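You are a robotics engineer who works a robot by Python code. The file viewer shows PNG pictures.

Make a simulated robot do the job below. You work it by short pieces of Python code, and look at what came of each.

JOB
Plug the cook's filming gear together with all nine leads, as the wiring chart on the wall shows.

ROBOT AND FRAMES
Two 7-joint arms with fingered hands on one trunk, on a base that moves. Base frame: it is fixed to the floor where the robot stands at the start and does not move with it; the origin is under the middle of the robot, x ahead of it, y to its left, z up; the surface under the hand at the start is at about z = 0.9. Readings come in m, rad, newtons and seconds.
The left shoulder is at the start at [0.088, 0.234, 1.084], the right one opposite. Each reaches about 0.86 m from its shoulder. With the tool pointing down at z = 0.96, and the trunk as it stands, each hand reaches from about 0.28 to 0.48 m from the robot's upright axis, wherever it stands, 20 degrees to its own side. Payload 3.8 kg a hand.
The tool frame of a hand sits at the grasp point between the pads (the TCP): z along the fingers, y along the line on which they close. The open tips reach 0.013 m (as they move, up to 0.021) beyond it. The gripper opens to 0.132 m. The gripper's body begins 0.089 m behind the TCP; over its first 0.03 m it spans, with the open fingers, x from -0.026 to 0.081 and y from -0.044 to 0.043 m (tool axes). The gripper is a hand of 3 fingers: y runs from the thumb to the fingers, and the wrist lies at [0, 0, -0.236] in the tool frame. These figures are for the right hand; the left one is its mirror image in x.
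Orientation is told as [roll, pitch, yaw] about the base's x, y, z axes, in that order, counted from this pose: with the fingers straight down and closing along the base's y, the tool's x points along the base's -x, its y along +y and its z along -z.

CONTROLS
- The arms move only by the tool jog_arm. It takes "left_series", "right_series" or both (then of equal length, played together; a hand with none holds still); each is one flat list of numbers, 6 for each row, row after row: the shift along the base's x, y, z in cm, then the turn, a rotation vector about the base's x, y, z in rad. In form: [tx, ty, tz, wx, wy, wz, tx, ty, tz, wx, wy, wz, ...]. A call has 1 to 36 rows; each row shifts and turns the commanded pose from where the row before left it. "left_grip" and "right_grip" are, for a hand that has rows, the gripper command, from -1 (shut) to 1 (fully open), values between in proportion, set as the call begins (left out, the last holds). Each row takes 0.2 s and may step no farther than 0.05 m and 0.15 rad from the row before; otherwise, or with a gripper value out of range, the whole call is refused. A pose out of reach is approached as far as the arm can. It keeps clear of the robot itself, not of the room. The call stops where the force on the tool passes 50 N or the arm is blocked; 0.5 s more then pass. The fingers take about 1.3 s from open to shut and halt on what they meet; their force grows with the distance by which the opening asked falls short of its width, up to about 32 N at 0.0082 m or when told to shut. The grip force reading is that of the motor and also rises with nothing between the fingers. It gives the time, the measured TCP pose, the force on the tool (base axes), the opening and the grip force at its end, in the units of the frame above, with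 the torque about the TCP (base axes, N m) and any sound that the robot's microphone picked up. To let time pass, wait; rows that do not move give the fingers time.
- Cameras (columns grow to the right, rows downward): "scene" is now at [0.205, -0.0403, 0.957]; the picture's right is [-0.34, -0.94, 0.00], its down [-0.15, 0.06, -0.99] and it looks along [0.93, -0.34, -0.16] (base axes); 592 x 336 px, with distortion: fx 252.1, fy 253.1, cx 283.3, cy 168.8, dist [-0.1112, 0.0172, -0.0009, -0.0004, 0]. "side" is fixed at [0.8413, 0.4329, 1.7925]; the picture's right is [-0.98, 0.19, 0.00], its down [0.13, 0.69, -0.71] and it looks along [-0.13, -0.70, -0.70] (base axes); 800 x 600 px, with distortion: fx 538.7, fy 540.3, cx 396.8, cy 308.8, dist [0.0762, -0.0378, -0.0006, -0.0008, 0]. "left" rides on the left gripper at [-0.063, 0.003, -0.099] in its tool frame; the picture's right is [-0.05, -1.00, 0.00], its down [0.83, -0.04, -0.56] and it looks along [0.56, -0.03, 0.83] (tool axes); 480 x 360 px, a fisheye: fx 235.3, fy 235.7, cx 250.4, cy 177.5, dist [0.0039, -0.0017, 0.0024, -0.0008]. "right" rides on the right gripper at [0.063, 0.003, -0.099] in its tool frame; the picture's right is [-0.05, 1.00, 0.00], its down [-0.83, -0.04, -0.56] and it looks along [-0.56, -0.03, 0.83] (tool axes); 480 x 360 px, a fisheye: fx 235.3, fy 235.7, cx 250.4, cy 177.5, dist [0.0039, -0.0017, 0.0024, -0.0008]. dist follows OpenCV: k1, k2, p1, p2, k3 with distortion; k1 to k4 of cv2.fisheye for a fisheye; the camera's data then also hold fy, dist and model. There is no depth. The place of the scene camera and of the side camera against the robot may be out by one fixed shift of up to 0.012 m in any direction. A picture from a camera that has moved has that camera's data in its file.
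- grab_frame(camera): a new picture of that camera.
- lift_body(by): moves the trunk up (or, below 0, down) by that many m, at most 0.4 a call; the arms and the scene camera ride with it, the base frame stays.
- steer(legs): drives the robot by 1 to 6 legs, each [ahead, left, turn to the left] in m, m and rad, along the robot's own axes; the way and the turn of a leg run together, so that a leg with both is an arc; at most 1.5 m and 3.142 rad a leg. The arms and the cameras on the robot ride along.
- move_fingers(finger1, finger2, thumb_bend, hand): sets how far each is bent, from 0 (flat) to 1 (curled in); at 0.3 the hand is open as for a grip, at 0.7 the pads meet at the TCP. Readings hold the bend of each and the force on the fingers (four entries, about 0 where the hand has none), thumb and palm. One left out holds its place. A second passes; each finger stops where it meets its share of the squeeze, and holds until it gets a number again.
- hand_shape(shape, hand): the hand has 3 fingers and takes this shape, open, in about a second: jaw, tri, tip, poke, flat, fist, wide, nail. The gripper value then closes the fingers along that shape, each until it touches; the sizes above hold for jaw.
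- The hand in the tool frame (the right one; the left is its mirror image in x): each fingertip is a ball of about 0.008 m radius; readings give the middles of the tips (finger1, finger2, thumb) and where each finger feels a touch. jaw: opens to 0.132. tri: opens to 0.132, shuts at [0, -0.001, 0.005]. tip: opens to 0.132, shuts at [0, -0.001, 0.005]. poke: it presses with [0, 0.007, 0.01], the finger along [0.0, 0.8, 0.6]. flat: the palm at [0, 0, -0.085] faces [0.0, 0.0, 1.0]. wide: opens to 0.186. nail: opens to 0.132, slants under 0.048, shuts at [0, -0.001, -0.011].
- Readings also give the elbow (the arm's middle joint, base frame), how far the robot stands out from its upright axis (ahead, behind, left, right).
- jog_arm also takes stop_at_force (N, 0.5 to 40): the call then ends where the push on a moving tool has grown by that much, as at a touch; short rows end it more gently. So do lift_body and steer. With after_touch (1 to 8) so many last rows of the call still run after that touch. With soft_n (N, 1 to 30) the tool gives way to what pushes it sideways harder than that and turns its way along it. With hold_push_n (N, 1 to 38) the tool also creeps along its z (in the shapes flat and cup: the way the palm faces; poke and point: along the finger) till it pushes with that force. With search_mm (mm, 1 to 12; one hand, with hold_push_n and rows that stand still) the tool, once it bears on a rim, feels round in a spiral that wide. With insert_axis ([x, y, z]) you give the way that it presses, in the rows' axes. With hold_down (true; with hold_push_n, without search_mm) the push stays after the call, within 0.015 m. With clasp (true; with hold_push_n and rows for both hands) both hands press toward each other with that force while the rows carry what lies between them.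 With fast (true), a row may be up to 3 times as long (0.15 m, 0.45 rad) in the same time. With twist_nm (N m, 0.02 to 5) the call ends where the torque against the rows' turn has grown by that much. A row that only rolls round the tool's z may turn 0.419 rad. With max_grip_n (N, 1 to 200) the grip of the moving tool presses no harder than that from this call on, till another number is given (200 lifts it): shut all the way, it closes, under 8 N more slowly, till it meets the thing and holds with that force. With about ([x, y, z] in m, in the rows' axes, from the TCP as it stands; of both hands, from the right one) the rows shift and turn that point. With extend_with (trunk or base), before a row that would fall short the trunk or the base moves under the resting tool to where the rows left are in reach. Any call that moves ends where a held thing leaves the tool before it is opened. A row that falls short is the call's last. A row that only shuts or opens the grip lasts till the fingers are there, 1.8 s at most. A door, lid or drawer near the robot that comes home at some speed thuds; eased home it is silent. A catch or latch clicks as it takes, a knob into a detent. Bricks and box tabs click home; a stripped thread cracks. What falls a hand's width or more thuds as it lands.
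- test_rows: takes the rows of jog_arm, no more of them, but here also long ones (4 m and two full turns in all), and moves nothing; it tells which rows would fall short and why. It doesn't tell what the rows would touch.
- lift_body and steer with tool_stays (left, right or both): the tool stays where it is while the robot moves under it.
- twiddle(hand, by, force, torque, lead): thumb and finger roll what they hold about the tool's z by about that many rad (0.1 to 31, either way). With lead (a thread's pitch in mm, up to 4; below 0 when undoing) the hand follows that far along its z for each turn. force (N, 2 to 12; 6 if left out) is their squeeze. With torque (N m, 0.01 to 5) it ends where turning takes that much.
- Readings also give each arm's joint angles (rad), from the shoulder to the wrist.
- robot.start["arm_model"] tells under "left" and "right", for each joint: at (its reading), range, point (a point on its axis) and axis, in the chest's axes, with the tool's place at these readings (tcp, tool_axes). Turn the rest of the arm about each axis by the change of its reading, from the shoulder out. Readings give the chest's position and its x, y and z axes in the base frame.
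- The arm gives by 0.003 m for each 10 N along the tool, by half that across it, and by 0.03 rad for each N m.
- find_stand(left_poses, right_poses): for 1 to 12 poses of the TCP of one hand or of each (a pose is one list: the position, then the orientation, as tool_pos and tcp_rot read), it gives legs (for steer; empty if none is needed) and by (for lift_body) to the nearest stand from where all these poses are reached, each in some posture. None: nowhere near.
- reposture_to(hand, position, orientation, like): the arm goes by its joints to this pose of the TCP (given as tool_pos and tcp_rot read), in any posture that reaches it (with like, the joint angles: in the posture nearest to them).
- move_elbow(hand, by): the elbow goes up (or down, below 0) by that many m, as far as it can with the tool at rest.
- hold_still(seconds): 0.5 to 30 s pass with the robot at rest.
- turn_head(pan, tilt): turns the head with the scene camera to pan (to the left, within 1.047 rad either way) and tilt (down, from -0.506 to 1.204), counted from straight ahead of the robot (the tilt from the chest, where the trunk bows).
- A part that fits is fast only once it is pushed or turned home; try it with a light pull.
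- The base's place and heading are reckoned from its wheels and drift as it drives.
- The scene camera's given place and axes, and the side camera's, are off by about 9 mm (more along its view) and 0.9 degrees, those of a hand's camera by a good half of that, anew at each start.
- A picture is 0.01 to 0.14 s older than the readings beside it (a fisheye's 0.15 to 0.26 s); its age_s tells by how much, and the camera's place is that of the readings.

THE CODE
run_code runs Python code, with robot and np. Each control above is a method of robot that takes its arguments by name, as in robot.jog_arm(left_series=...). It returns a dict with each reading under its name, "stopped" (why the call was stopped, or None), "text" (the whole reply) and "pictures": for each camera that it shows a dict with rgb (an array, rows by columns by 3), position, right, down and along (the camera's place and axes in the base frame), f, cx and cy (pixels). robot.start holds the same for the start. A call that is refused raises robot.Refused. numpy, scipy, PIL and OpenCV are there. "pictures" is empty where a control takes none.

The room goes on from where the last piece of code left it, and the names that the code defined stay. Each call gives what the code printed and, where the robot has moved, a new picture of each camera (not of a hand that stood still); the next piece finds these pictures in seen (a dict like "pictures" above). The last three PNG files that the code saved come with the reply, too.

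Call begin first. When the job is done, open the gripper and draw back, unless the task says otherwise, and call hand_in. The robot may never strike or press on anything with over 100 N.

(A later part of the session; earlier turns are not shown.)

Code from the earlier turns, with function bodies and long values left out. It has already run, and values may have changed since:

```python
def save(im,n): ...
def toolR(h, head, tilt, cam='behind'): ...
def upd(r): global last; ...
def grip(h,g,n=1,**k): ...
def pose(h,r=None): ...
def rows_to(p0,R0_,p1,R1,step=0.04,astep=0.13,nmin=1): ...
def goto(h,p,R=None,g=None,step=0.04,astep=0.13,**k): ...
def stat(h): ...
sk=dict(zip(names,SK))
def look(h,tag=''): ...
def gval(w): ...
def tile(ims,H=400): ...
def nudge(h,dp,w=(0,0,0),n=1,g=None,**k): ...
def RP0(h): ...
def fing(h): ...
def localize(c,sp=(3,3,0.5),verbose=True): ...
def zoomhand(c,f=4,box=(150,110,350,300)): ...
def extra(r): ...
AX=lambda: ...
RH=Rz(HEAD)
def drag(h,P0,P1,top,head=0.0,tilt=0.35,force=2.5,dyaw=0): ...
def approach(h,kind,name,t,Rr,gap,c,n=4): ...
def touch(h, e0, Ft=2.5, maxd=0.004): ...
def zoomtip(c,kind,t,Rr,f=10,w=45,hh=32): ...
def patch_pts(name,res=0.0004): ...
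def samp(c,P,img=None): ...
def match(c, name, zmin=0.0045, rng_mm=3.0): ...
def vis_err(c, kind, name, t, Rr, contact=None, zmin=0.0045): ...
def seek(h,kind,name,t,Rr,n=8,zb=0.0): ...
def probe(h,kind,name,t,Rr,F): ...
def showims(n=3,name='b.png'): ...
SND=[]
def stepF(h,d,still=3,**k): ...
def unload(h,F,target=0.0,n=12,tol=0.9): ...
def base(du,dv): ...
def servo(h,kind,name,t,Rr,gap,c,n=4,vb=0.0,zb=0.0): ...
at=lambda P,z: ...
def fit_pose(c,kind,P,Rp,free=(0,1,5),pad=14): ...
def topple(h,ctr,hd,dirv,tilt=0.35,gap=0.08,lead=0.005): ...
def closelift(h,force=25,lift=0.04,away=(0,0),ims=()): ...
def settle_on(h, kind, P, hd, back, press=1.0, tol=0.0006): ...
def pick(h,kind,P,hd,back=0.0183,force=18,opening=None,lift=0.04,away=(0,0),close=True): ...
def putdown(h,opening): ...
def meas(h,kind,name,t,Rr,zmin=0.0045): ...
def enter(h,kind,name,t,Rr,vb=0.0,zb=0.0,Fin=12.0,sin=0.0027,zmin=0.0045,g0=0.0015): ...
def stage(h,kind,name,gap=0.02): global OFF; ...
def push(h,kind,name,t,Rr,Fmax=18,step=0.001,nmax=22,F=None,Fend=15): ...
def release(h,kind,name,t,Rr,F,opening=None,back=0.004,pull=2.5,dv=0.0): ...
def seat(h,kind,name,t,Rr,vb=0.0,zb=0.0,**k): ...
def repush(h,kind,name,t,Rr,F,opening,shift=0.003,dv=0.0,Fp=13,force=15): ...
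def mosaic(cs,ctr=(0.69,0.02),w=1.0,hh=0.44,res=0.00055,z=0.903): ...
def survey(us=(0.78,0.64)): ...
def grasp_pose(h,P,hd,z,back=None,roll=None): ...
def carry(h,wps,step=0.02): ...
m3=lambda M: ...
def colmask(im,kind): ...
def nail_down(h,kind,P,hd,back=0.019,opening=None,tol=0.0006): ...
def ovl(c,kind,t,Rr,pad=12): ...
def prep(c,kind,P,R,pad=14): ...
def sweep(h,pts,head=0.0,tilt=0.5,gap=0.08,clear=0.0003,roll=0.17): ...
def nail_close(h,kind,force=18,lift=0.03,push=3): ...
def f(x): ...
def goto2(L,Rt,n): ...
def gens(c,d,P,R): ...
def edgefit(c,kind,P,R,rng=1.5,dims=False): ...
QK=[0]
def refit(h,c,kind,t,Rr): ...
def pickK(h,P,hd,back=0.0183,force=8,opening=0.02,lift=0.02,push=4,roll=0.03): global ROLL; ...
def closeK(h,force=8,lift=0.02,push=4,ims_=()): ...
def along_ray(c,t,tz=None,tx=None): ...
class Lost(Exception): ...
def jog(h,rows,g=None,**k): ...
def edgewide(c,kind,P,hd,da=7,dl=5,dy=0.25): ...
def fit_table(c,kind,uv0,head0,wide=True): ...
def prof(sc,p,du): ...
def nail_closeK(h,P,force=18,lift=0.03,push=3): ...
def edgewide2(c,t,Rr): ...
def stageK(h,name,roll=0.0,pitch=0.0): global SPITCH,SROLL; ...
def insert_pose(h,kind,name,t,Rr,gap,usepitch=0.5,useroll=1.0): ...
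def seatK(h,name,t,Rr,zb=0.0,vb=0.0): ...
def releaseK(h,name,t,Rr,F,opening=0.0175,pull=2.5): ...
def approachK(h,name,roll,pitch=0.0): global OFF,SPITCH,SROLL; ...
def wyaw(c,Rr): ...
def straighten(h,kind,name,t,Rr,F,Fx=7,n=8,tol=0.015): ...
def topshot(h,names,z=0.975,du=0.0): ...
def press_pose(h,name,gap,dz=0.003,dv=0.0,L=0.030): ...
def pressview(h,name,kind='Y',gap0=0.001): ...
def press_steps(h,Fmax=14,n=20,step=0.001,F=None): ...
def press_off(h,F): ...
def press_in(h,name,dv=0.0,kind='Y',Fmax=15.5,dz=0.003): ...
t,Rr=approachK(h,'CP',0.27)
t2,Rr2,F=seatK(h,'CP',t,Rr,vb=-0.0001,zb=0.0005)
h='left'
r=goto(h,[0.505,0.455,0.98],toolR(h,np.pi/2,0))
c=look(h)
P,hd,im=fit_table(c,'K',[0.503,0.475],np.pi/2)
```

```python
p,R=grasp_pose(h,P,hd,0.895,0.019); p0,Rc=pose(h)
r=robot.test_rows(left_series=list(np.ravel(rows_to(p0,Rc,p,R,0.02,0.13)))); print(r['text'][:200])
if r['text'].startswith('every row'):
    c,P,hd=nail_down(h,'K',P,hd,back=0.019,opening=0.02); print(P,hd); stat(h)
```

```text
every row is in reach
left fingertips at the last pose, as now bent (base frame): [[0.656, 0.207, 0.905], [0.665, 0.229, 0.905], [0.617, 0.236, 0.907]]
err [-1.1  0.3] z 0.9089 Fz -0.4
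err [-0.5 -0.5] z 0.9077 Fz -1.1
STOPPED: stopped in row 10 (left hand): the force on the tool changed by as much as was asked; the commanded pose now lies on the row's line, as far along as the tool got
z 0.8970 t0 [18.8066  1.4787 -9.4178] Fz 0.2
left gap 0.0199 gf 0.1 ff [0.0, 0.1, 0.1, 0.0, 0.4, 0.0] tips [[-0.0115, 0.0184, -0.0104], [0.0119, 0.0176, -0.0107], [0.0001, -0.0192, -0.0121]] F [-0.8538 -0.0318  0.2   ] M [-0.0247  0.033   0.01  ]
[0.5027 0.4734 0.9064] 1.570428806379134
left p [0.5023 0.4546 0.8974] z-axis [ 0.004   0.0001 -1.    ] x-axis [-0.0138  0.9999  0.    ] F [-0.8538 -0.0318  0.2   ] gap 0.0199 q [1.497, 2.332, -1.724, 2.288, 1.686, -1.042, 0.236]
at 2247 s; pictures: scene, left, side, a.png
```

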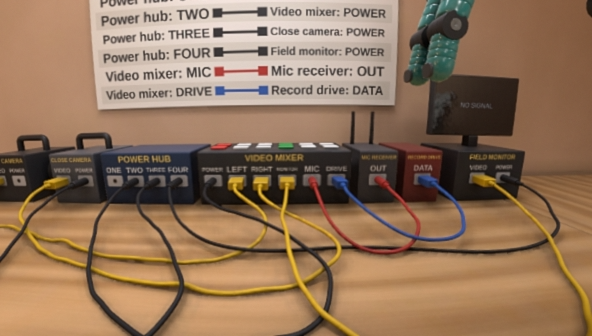

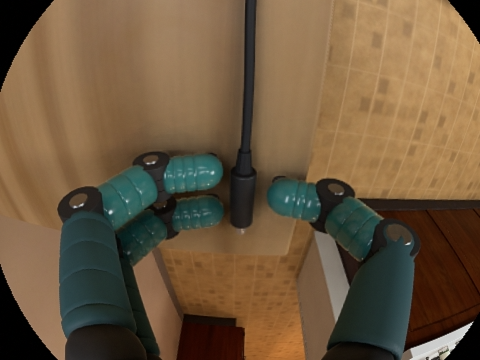

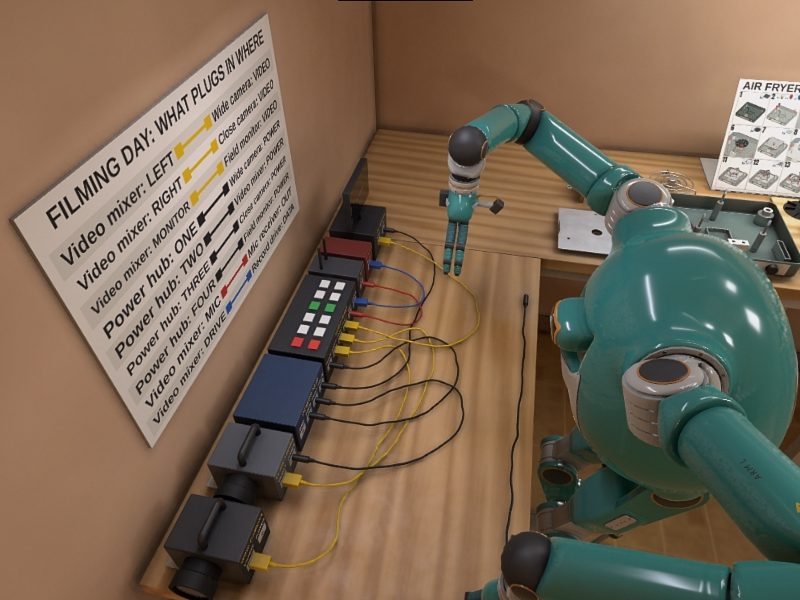

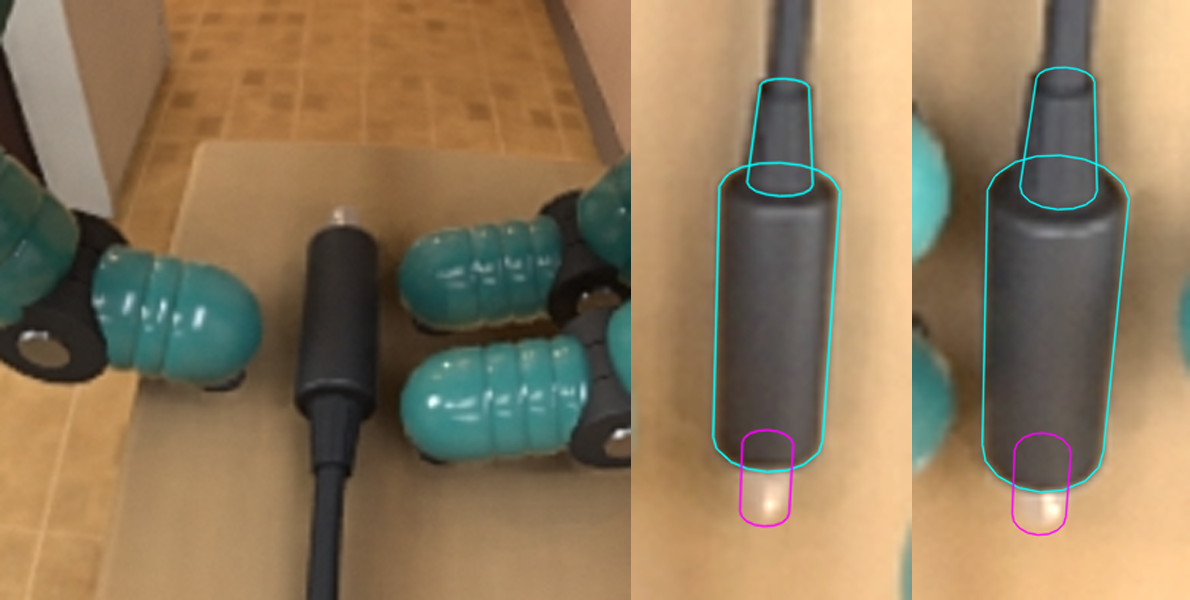

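```python
nudge(h,[0.002,0,0],n=2,stop_at_force=3)
c=nail_closeK(h,P)
```

```text
z closed 0.8964
left gap 0.0087 gf 5.0 ff [1.9, 1.6, 0.0, 0.0, 3.4, 0.1] tips [[-0.0119, 0.0104, -0.0099], [0.012, 0.0098, -0.0109], [-0.0001, -0.0143, -0.0117]] F [-0.099  -0.8001  0.5   ] M [ 0.0015  0.0223 -0.01  ]
left gap 0.0055 gf 12.8 ff [5.2, 4.7, 0.0, 0.0, 10.3, 0.1] tips [[-0.0118, 0.0097, -0.0109], [0.0113, 0.0095, -0.0107], [-0.0001, -0.0127, -0.0119]] F [ 0.3925 -0.1611 -1.1   ] M [ 0.0077 -0.0185 -0.05  ]
t0 [ 19.1  -2.1 -10. ] fit@-8 [20.  -1.5 -8. ] tz from tx -9.0 yaw 0.018 q 0.59
inhand [19.4865 -1.5109 -8.5059]
at 2253 s; pictures: scene, left, side, a.png
```

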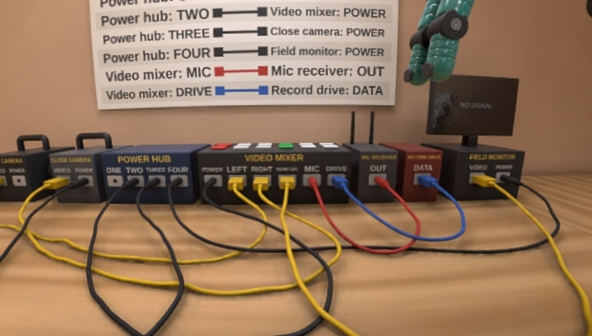

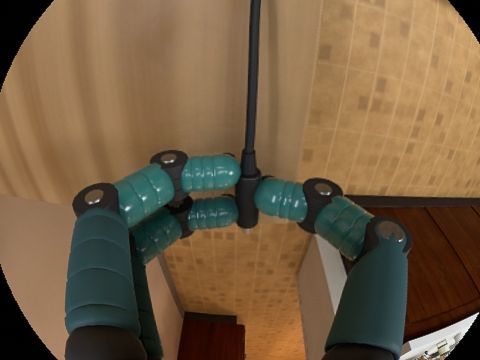

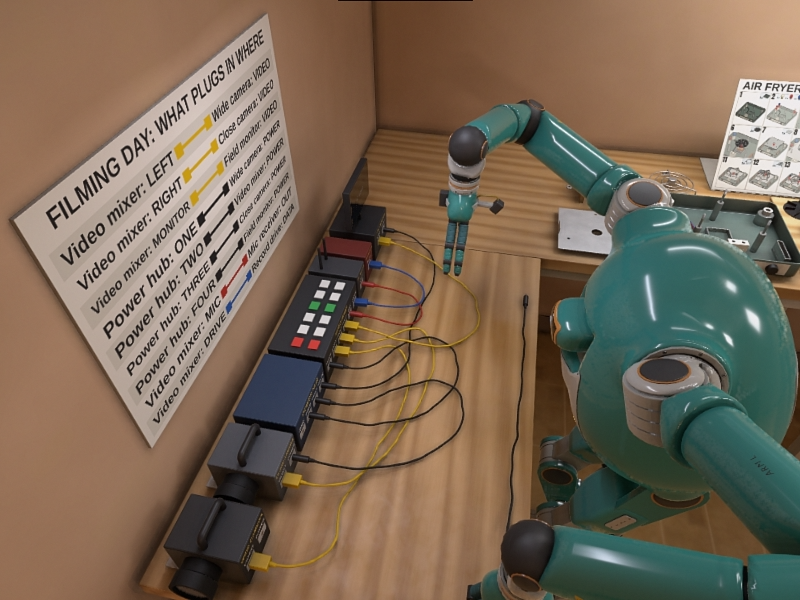

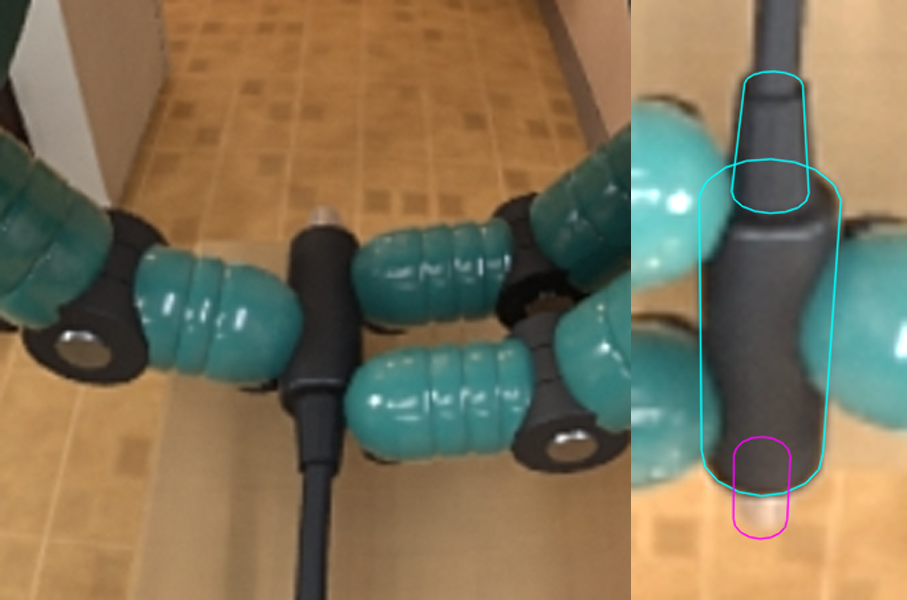

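```python
carry(h,[(0.56,0.455,0.96,1.45),(0.68,0.44,0.97,1.1),(0.78,0.42,0.98,0.45),(0.80,0.416,0.98,0.05)]); fing(h)
```

```text
left p [0.7984 0.4184 0.9787] z-axis [-0.0041  0.0028 -1.    ] x-axis [ 0.9988  0.0494 -0.004 ] F [-0.4227 -0.2851  0.3   ] gap 0.0061 q [1.688, 1.471, -1.398, 1.347, 1.784, -1.525, -1.278]
left gap 0.0061 gf 12.7 ff [5.0, 5.1, 0.0, 0.0, 10.6, 0.0] tips [[-0.0118, 0.0097, -0.0109], [0.0113, 0.0095, -0.0107], [-0.0001, -0.0127, -0.0119]] F [-0.4227 -0.2851  0.3   ] M [ 0.0116 -0.0277 -0.01  ]
at 2259 s; pictures: scene, left, side
```

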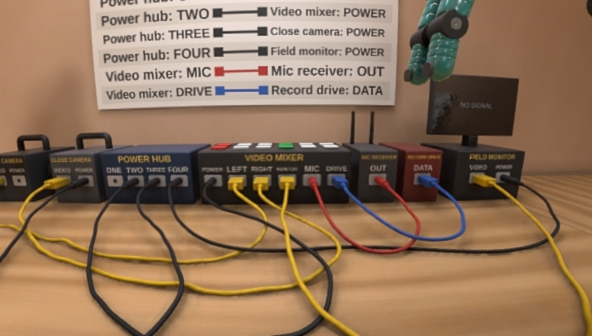

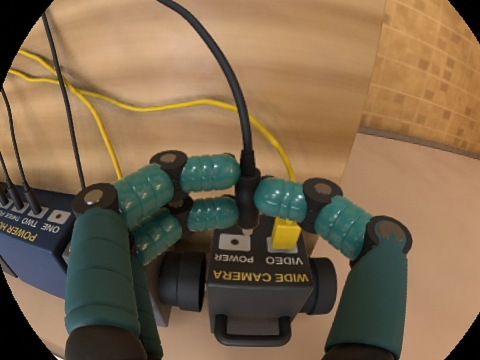

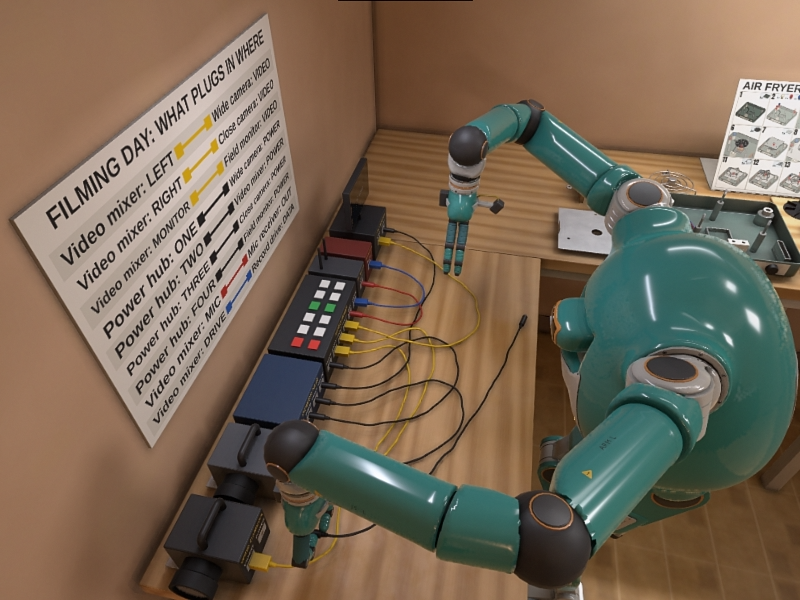

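```python
t,Rr=approachK(h,'WP',0.27); stat(h)
```

```text
seen ['WP', 'H1'] off [-2.2488 -0.4856  0.0567] rot [-0.6789 -0.0339  4.8021] res 0.08337213590596095
before [19.4 -1.6 -8.5] yaw 0.038 q 0.48
seen ['WP'] off [-2.5926 -1.0325 -0.0172] rot [-0.0067  0.0111 -0.0238] res 0.0010140532002935743
inhand [19.4323 -1.6661 -8.5059] [0.     0.     0.0403]
servo err [-20.64   0.13  -0.33] q 0.98
servo err [-8.63  1.74 -0.26] q 0.98
e [-8.8  1.8 -0.3] s -9.2 q 0.98 qk 0.41 [-0. -0.  0.]
left gap 0.0062 gf 12.2 ff [5.0, 4.8, 0.0, 0.0, 10.3, 0.0] tips [[-0.0118, 0.0097, -0.0109], [0.0113, 0.0095, -0.0107], [-0.0001, -0.0127, -0.0119]] F [-0.7381 -0.3086  0.    ] M [ 0.0185  0.0077 -0.01  ]
left p [0.8547 0.4193 0.9317] z-axis [-0.0022  0.2688 -0.9632] x-axis [ 0.9996 -0.0276 -0.01  ] F [-0.7381 -0.3086  0.    ] gap 0.0062 q [1.682, 1.227, -1.468, 1.18, 1.511, -1.513, -1.272]
at 2265 s; pictures: scene, left, side, a.png
```

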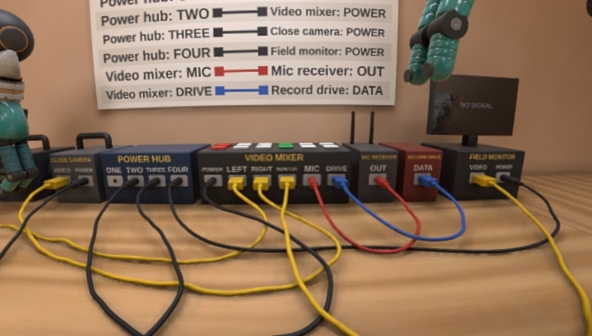

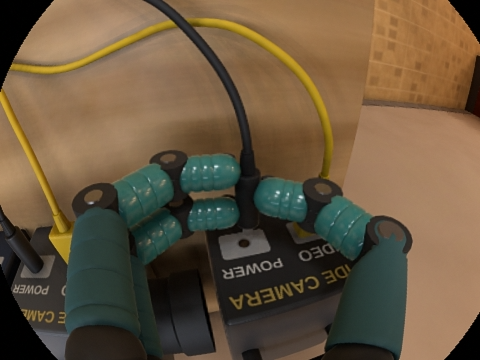

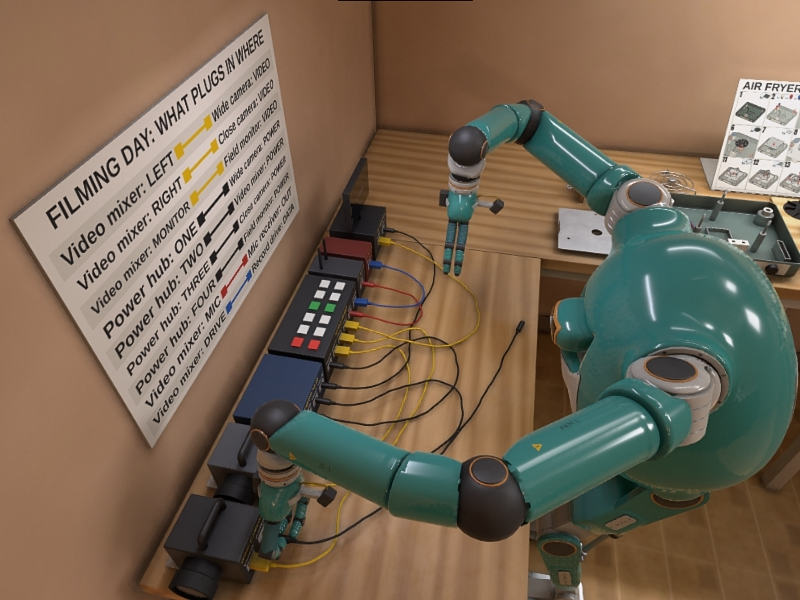

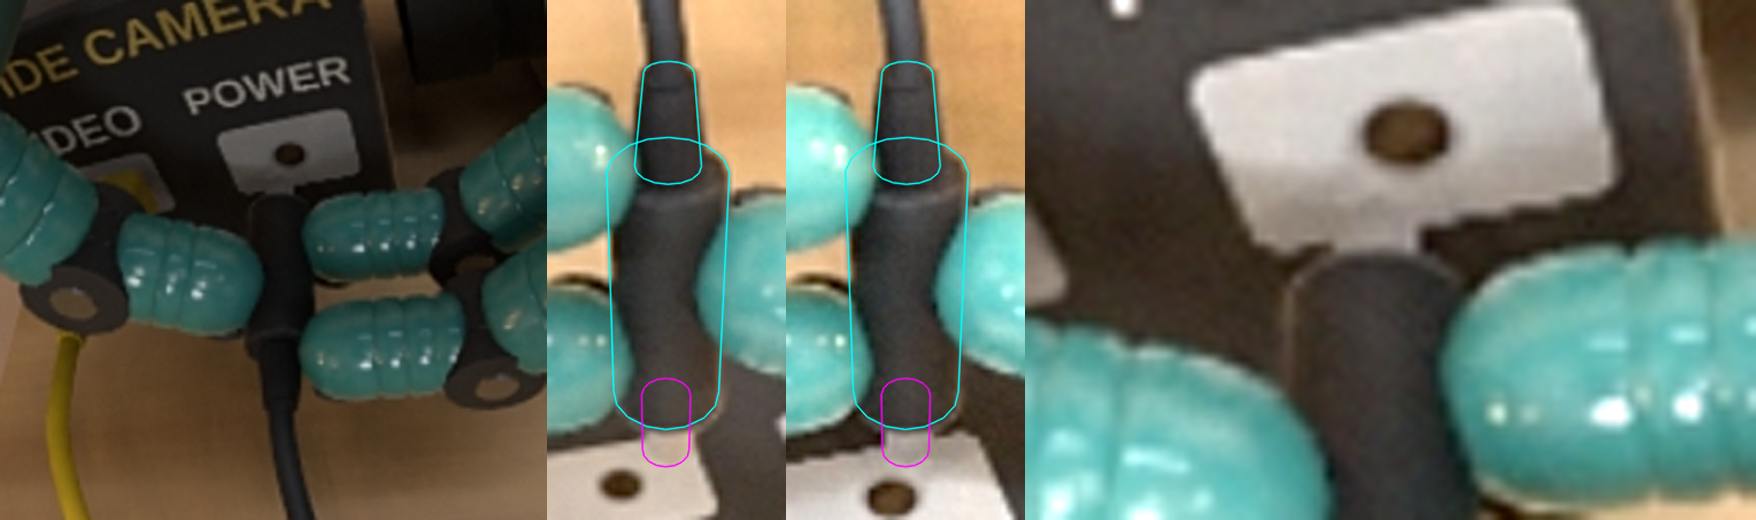

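```python
t2,Rr2,F=seatK(h,'WP',t,Rr,vb=-0.0003,zb=0.0006)
```

```text
free F [ 0.1 -0.2 -0.1] e [-8.7  1.9 -0.2] s -9.1 q 0.98 slip [ 0. -0.] yaw 0.04
free F [ 0.1 -0.  -0. ] e [-2.7 -0.2  0.7] s -1.8 q 0.96 slip [0.4 0.1] yaw 0.04
free F [-0.1  0.2 -0.4] e [-0.6 -0.3  0.4] s -0.0 q 0.96 slip [-0.3 -0.2] yaw 0.05
cont F [-1.3  0.5  0.4] e [ 0.  -0.1  0.2] s 0.2 q 0.96 slip [ 0.1 -0.5] yaw 0.06
cont F [-2.9  0.2 -0.2] e [ 0.6 -0.3  1. ] s 1.9 q 0.94 slip [-0.4 -0.3] yaw 0.07
cont F [-4.   0.2 -0.6] e [ 1.1 -0.3  0.8] s 2.1 q 0.94 slip [-0.4 -0.3] yaw 0.06
cont F [-4.5 -0.1  0.1] e [ 1.2 -0.3  0.8] s 2.2 q 0.94 slip [-0.4 -0.3] yaw 0.06
cont F [-5.7 -0.3 -0.5] e [ 3.  -0.1  0.3] s 3.3 q 0.93 slip [-0.8 -0.1] yaw 0.05
cont F [-7.5 -0.6 -0.2] e [ 3.4 -0.1  0. ] s 3.5 q 0.93 slip [-0.8 -0. ] yaw 0.05
entered False
left gap 0.0049 gf 17.9 ff [8.9, 6.5, 0.0, 0.0, 15.2, 0.0] tips [[-0.0118, 0.0097, -0.0109], [0.0124, 0.0105, -0.0107], [-0.0007, -0.0121, -0.0118]] F [-7.0687 -0.4624  0.    ] M [ 0.0193 -0.0461 -0.02  ]
after: e [ 3.  -0.2  0.4] s 3.5 q 0.96 qk 0.51 [-0.8 -0.   0. ] []
left gap 0.0049 gf 17.9 ff [8.8, 6.7, 0.0, 0.0, 15.2, 0.0] tips [[-0.0118, 0.0097, -0.0109], [0.0124, 0.0105, -0.0107], [-0.0007, -0.0121, -0.0118]] F [-7.6759 -0.8247  0.8   ] M [-0.0191 -0.0839 -0.02  ]
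at 2276 s; pictures: scene, left, side, b.png, a.png
```

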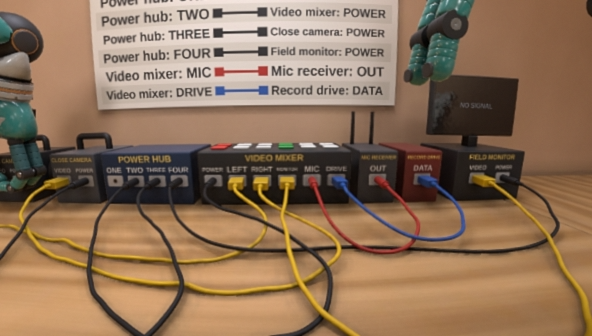

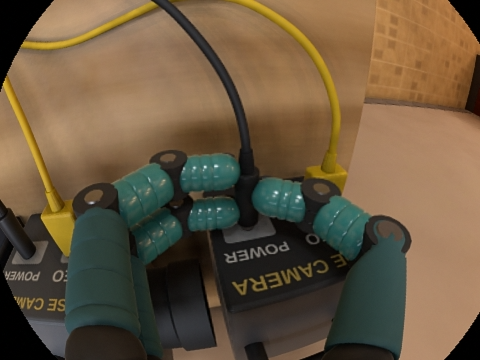

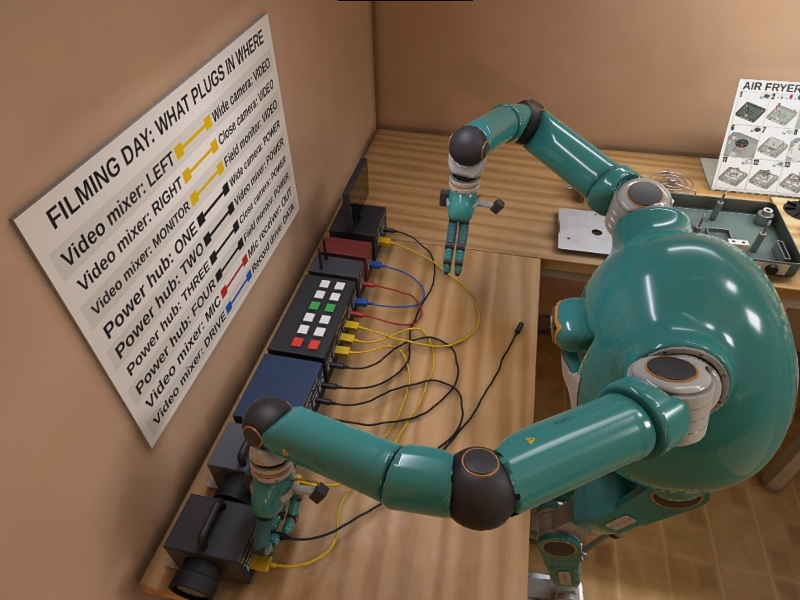

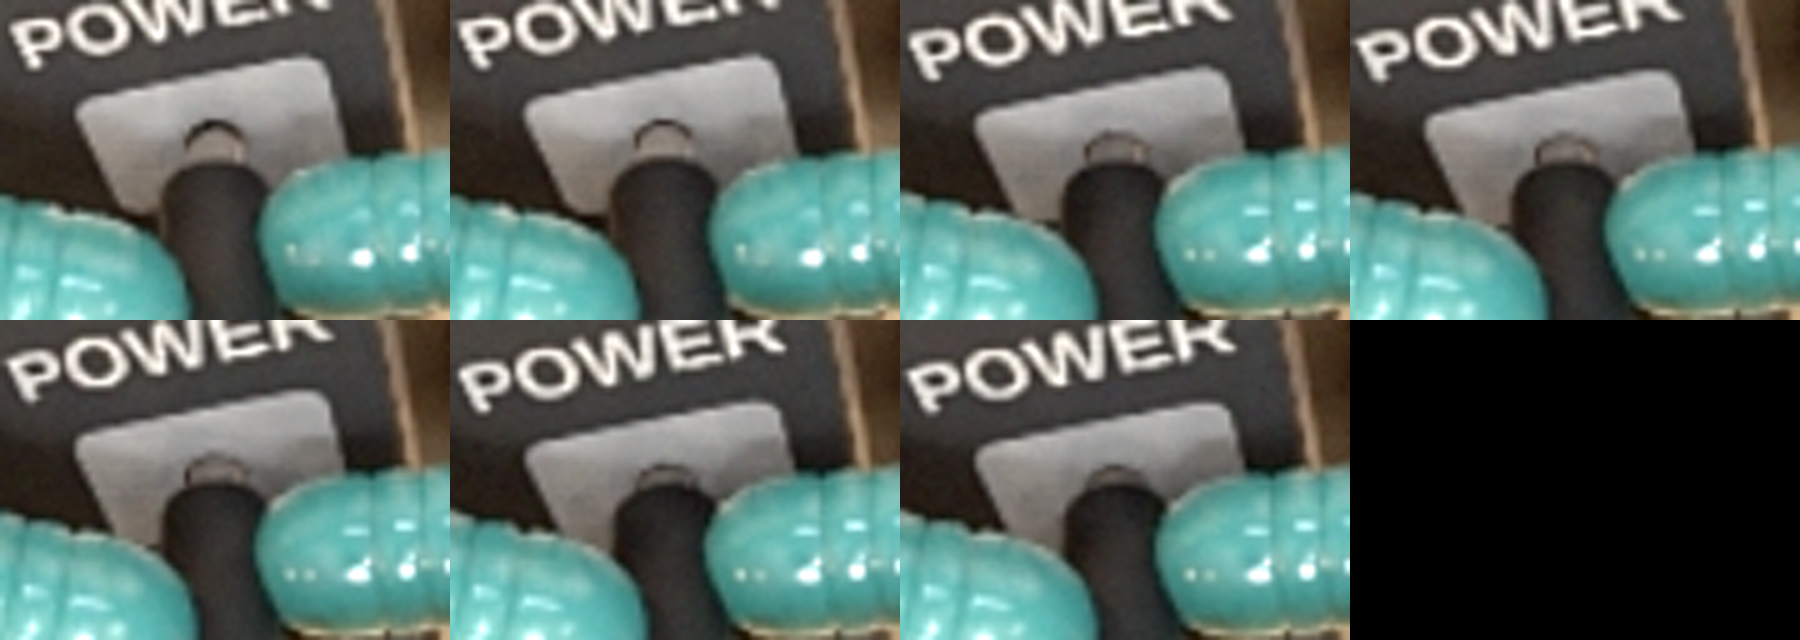

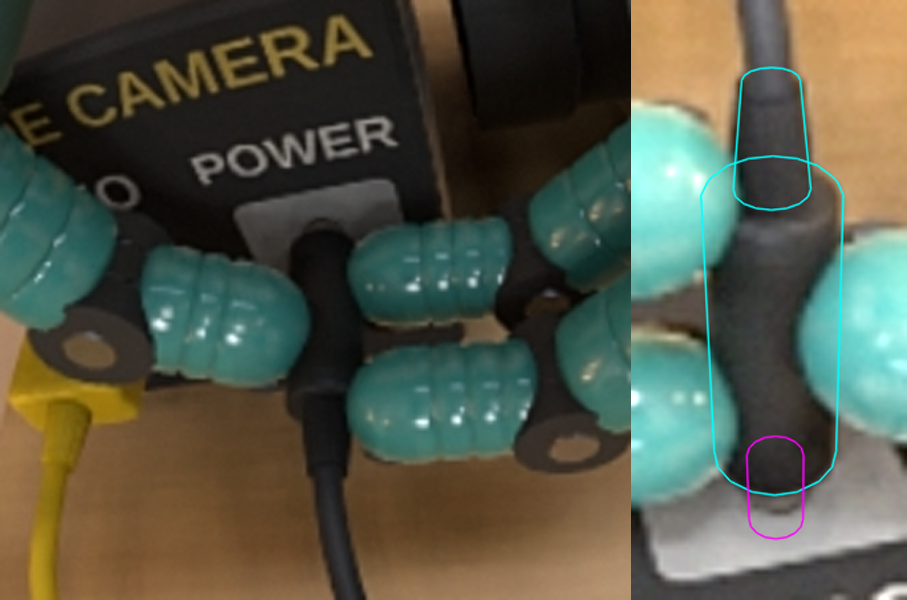

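```python
grip(h,-1,max_grip_n=20); F=push(h,'K','WP',t,Rr,Fmax=16,Fend=13.5,nmax=16)
c,t2,Rr2,e0,s,q=meas(h,'K','WP',t,Rr,0.0085); print('after: e',np.round(e0*1000,1),'s %.1f q %.2f qk %.2f'%(s*1000,q,QK[0]),np.round((t2-t)*1000,1),SND); save(tile([zoomhand(c),ovl(c,'K',t2,Rr2)],600),'a.png'); fing(h)
```

```text
tip [ 5.6 -1.   0.8] F [-9.2 -0.6  0.5] M [-0.02 -0.11 -0.01] ff [9.7, 7.4] 16.4
tip [5.7 0.2 2.3] F [-9.7 -0.8 -0.2] M [-0.02 -0.12 -0.02] ff [10.2, 6.7] 16.3
tip [5.5 0.  1.1] F [-11.3   0.1   0.6] M [ 0.01 -0.11 -0.03] ff [10.3, 6.4] 16.6
tip [ 7.4 -0.3  0.5] F [-9.2  0.1  0.3] M [ 0.02 -0.1  -0.01] ff [9.8, 6.5] 16.9
    ['heard: snap']
tip [ 8.9 -1.1  0.5] F [-9.1  0.5 -0. ] M [-0.01 -0.09  0.  ] ff [10.2, 6.3] 16.6
tip [ 9.3 -0.5  0.6] F [-8.8  0.7 -0.1] M [ 0.04 -0.06  0.01] ff [10.1, 6.4] 17.1
tip [ 9.9 -1.2  1.4] F [-9.6 -0.  -0. ] M [-0.   -0.1  -0.02] ff [9.8, 7.3] 16.6
tip [10.1 -1.3  1.3] F [-10.7   0.2   0.5] M [-0.01 -0.08  0.02] ff [9.6, 6.9] 16.9
tip [10.3 -1.   1.2] F [-13.   -0.7   0.3] M [ 0.02 -0.13 -0.05] ff [9.5, 8.0] 16.6
tip [10.8 -0.7  1.6] F [-15.3   0.2  -0.1] M [-0.   -0.15 -0.02] ff [9.6, 8.1] 16.1
after: e [ 7.7 -0.8  1.4] s 9.2 q 0.94 qk 0.55 [-2.   0.4 -0. ] ['heard: snap']
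left gap 0.0051 gf 19.5 ff [9.5, 8.3, 0.0, 0.0, 16.4, 0.0] tips [[-0.0118, 0.0097, -0.0109], [0.012, 0.0097, -0.0118], [-0.0007, -0.0121, -0.0118]] F [-15.9153  -0.0423  -0.9   ] M [ 0.0117 -0.1577 -0.03  ]
at 2285 s; pictures: scene, left, side, a.png
```

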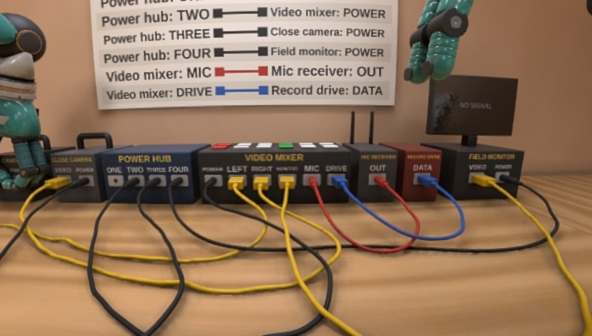

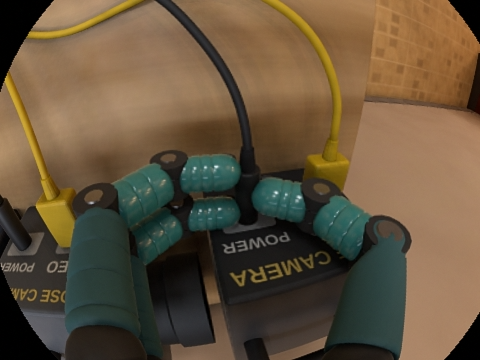

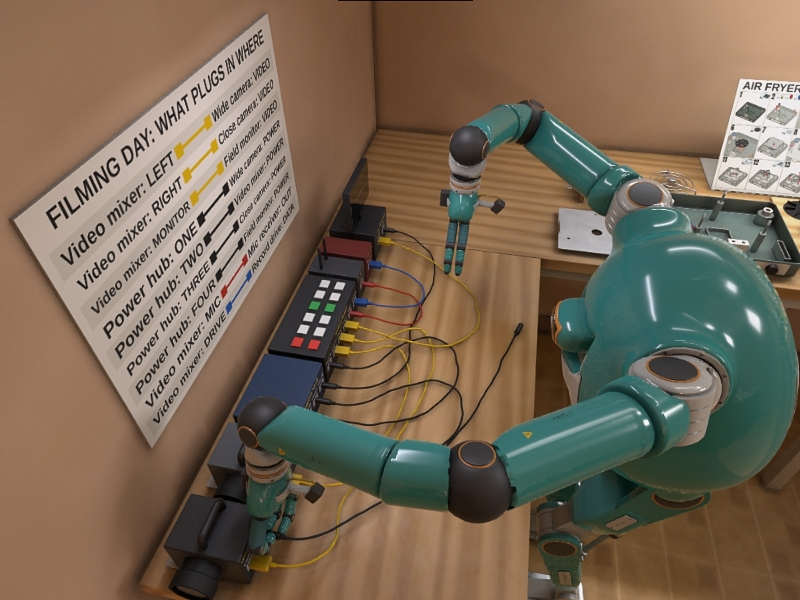

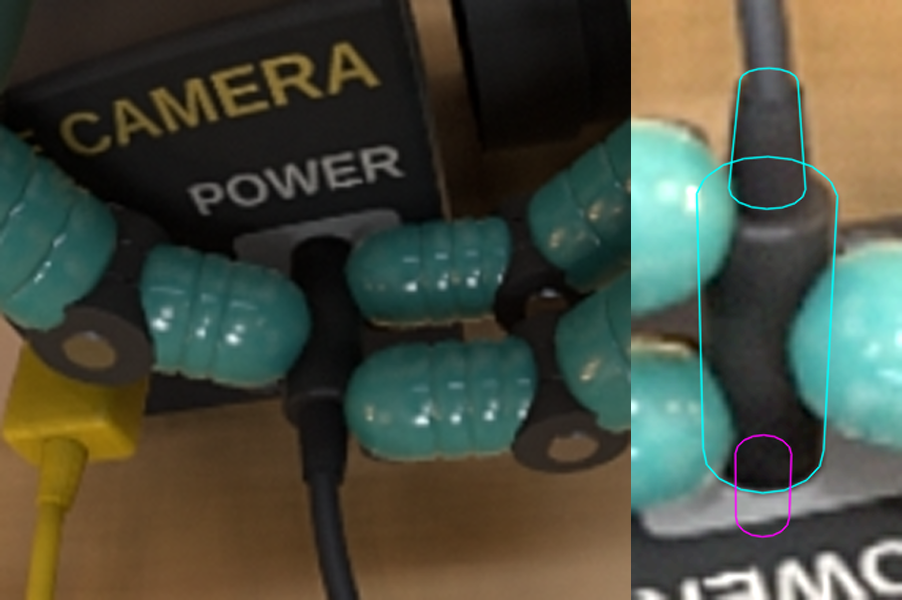

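```python
im=releaseK(h,'WP',t2,Rr2,F,opening=0.02); save(tile([im],600),'a.png')
goto(h,[0.78,0.35,1.05],toolR(h,0,0)); upd(robot.hand_shape(shape='jaw',hand=h)); grip(h,gval(0.13))
goto(h,[0.80,0.20,1.00],toolR(h,0,0)); c=look(h); off=localize(c); stat(h)
```

```text
unloaded F [ 2.3 -0.6 -0.1]
pulled: s 9.1
unloaded F [ 0.9 -0.3 -1. ]
left gap 0.0188 gf 0.1 ff [0.0, 0.1, 0.0, 0.1, 0.0, 0.0] tips [[-0.0121, 0.018, -0.0112], [0.012, 0.0179, -0.0116], [-0.0001, -0.0188, -0.0124]] F [-0.4378 -0.5082 -0.1   ] M [-0.0092 -0.0039  0.    ]
released: e [ 8.1 -0.3  1.2] s 9.5 q 0.96
seen ['H1'] off [-0.8841 -0.3475  0.0456] rot [ 0.0161 -0.0541  0.03  ] res 0.005242853236296696
left p [0.8004 0.2025 0.9973] z-axis [ 0.004 -0.004 -1.   ] x-axis [1.     0.0014 0.004 ] F [-0.0167  1.0769  0.4   ] gap 0.1309 q [1.833, 1.194, -1.379, 1.602, 1.78, -1.552, -0.764]
at 2307 s; pictures: scene, left, side, a.png
```

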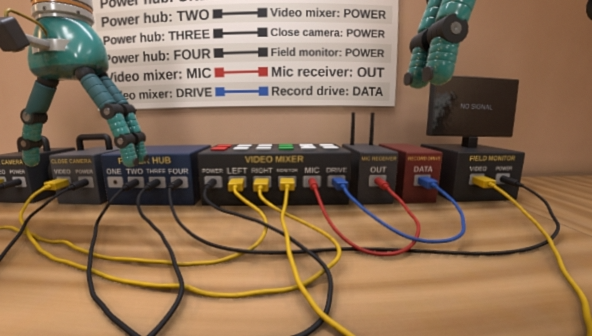

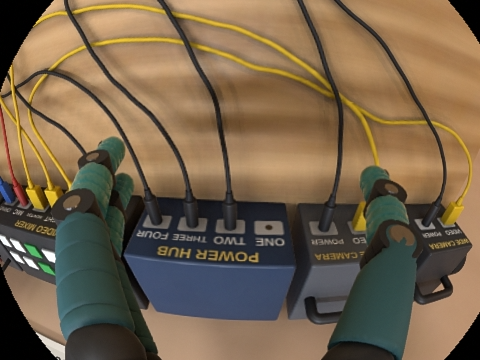

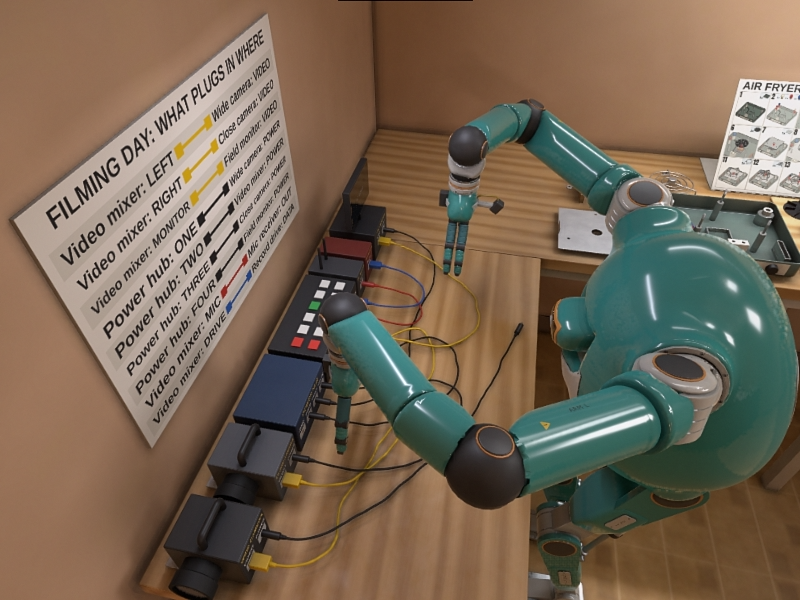

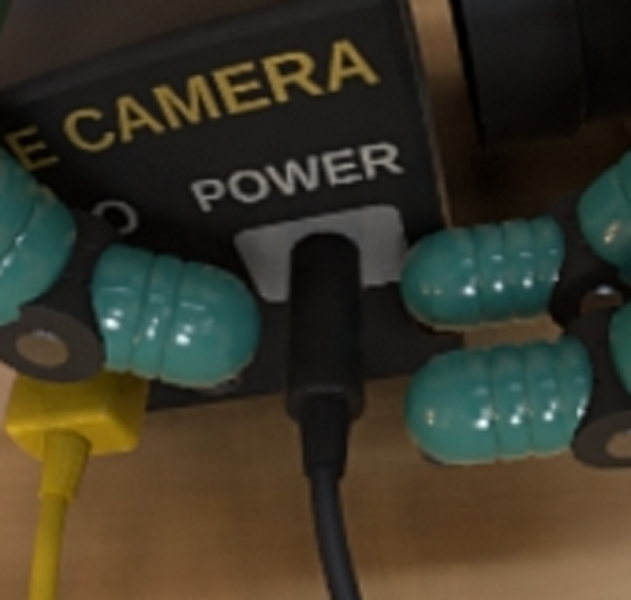

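```python
goto('right',[0.70,-0.37,1.07])
OFF=np.array([-0.001,-0.0004,0])
def rear_of(h,name,kind='Y'):
    S=sk[name]-OFF; goto(h,[S[0]-0.045,S[1],1.01],toolR(h,0,0)); goto(h,[S[0]-0.045,S[1],0.972],step=0.015,stop_at_force=3)
    c,t,Rr=pressview(h,name); t,Rr=refit(h,c,kind,t,Rr); t,Rr=refit(h,c,kind,t,Rr)
    fr=c['tcp']+c['R']@t; re=fr-c['R']@Rr[:,0]*0.03; d=(re-S)@RH
    print(name,'front',np.round((fr-S)@RH*1000,1),'rear',np.round(d*1000,1),'yaw %.3f'%wyaw(c,Rr)); goto(h,pose(h)[0]+[0,0,0.03])
    return d,ovl(c,kind,t,Rr,25)
h='left'; dML,i1=rear_of(h,'ML'); dMR,i2=rear_of(h,'MR'); dMM,i3=rear_of(h,'MM'); save(tile([i1,i2,i3],600),'a.png')
```

```text
ML front [-1.6  0.7  0. ] rear [-31.6  -0.9   0. ] yaw 0.056
MR front [-0.5  0.5  0. ] rear [-30.5   0.6   0. ] yaw -0.004
MM front [-0.7  0.8  0. ] rear [-30.7   1.3   0. ] yaw -0.016
at 2320 s; pictures: scene, right, left, side, a.png
```

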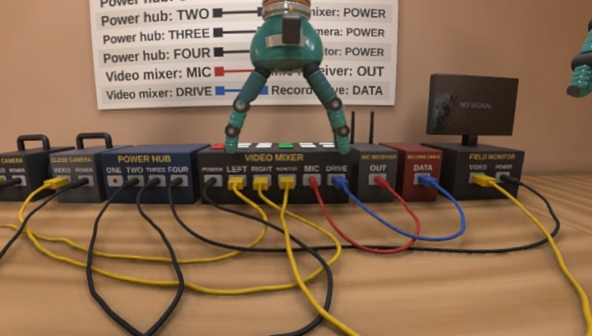

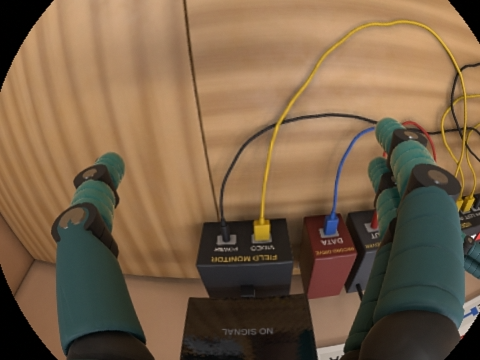

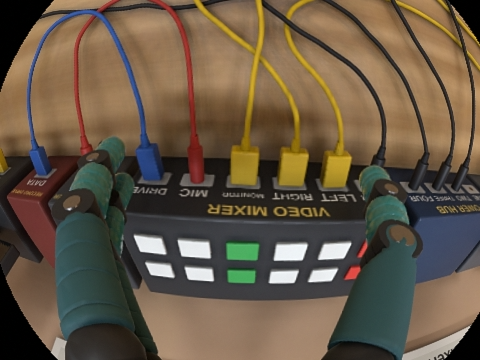

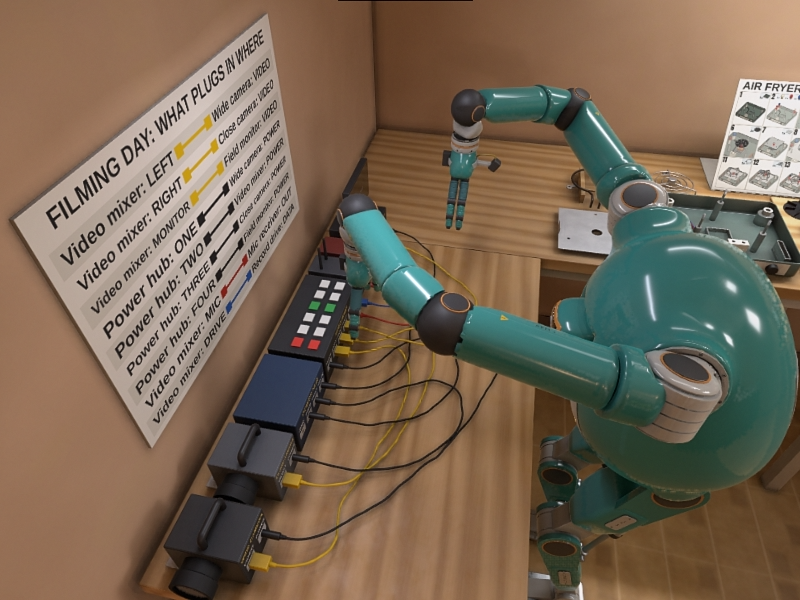

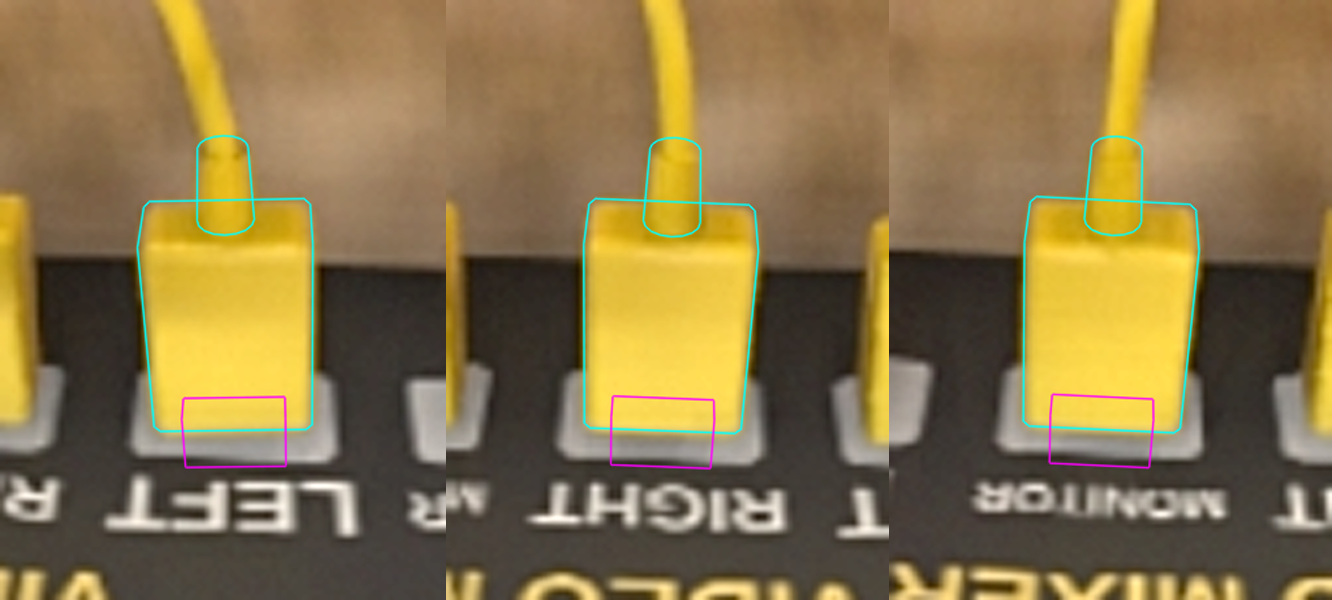

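```python
F=press_in('left','ML',dv=-0.0003,Fmax=15)
if F is not None:
    press_off(h,F)
    F=press_in('left','MR',dv=0.0005,Fmax=15)
    if F is not None: press_off(h,F)
```

```text
left p [0.7812 0.0255 0.948 ] z-axis [-0.     0.001 -1.   ] x-axis [-0.0068  1.      0.001 ] F [0.0302 0.4462 0.    ] gap 0.1309 q [1.953, 0.799, -1.538, 1.574, 1.791, -1.395, 1.161]
target [0.7797 0.0259 0.9481]
tips u [855.2 855.5] v 26.6 z 942.3 F [-0.1 -0.3  0.3] ff [0.0, 0.1] 0.0
tips u [855.1 855.4] v 26.5 z 942.7 F [-0.4 -0.2 -0.1] ff [0.0, 0.1] 0.0
tips u [856.1 856.3] v 26.6 z 943.6 F [0.3 0.1 0. ] ff [0.0, 0.0] 0.0
tips u [856.7 855.2] v 25.6 z 942.1 F [-0.4  0.1 -0.1] ff [0.0, 0.3] 0.0
tips u [856.5 855.9] v 25.0 z 942.4 F [-1.4  0.2  0.6] ff [0.3, 1.5] 0.1
tips u [857.3 856.2] v 24.9 z 941.9 F [-3.   0.2 -0.3] ff [0.5, 2.8] 0.0
tips u [856.1 856.5] v 26.3 z 941.8 F [-4.6  0.7  0.5] ff [0.9, 4.3] 0.0
tips u [857.  856.5] v 26.4 z 942.3 F [-7.1  0.9  0.4] ff [1.8, 5.5] 0.0
tips u [856.9 856.7] v 26.4 z 941.6 F [-9.2  0.6  1. ] ff [2.5, 5.9] 0.0
tips u [856.9 856.7] v 26.7 z 941.2 F [-10.5   1.1   1.7] ff [4.3, 7.2] 0.1
tips u [857.  856.5] v 26.6 z 941.9 F [-11.1   1.7   1.7] ff [3.9, 7.7] 0.0
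tips u [858.5 858.1] v 25.6 z 942.2 F [-14.9   2.4   3.3] ff [6.3, 8.5] 0.0
tips u [856.2 855.7] v 26.2 z 941.6 F [-16.4   1.5   1.8] ff [5.6, 11.5] 0.1
left p [ 0.78   -0.0125  0.9474] z-axis [ 0.007  0.    -1.   ] x-axis [-0.0068  1.      0.    ] F [-0.2314  0.5536 -0.2   ] gap 0.13 q [1.991, 0.7, -1.557, 1.513, 1.806, -1.381, 1.203]
target [ 0.78   -0.0115  0.948 ]
tips u [853.6 853.8] v -12.1 z 944.1 F [-0.  -0.  -0.2] ff [0.1, 0.0] 0.0
tips u [855.6 855.7] v -11.8 z 943.8 F [ 0.   0.1 -0.3] ff [0.0, 0.0] 0.0
tips u [856.4 856.6] v -12.3 z 943.4 F [-0.5 -0.2  0.2] ff [0.1, 0.4] 0.0
tips u [856.3 856.5] v -12.3 z 943.4 F [-0.3  0.1  0.4] ff [0.0, 0.6] 0.0
tips u [856.7 856.2] v -12.3 z 942.4 F [-1.5  0.2  0.3] ff [1.2, 0.6] 0.0
tips u [856.9 856.7] v -12.3 z 943.3 F [-3.   0.3  0. ] ff [1.1, 2.3] 0.0
tips u [857.7 857. ] v -13.0 z 941.9 F [-4.6  0.8  0.3] ff [1.6, 3.0] 0.1
tips u [858.5 856.8] v -12.9 z 944.3 F [-6.4  0.2  0.8] ff [3.5, 4.7] 0.0
tips u [856.  856.4] v -12.9 z 944.4 F [-8.7  0.5  1.1] ff [3.0, 6.0] 0.1
tips u [856.5 856.8] v -12.5 z 944.3 F [-10.4   1.5   1.6] ff [3.8, 7.5] 0.0
tips u [856.3 856.8] v -13.0 z 944.0 F [-13.2   2.1   1.6] ff [4.5, 9.0] 0.0
tips u [857.2 857.6] v -11.3 z 943.5 F [-15.1   2.5   1.7] ff [7.2, 8.5] 0.0
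at 2368 s; pictures: scene, left, side, a.png
```

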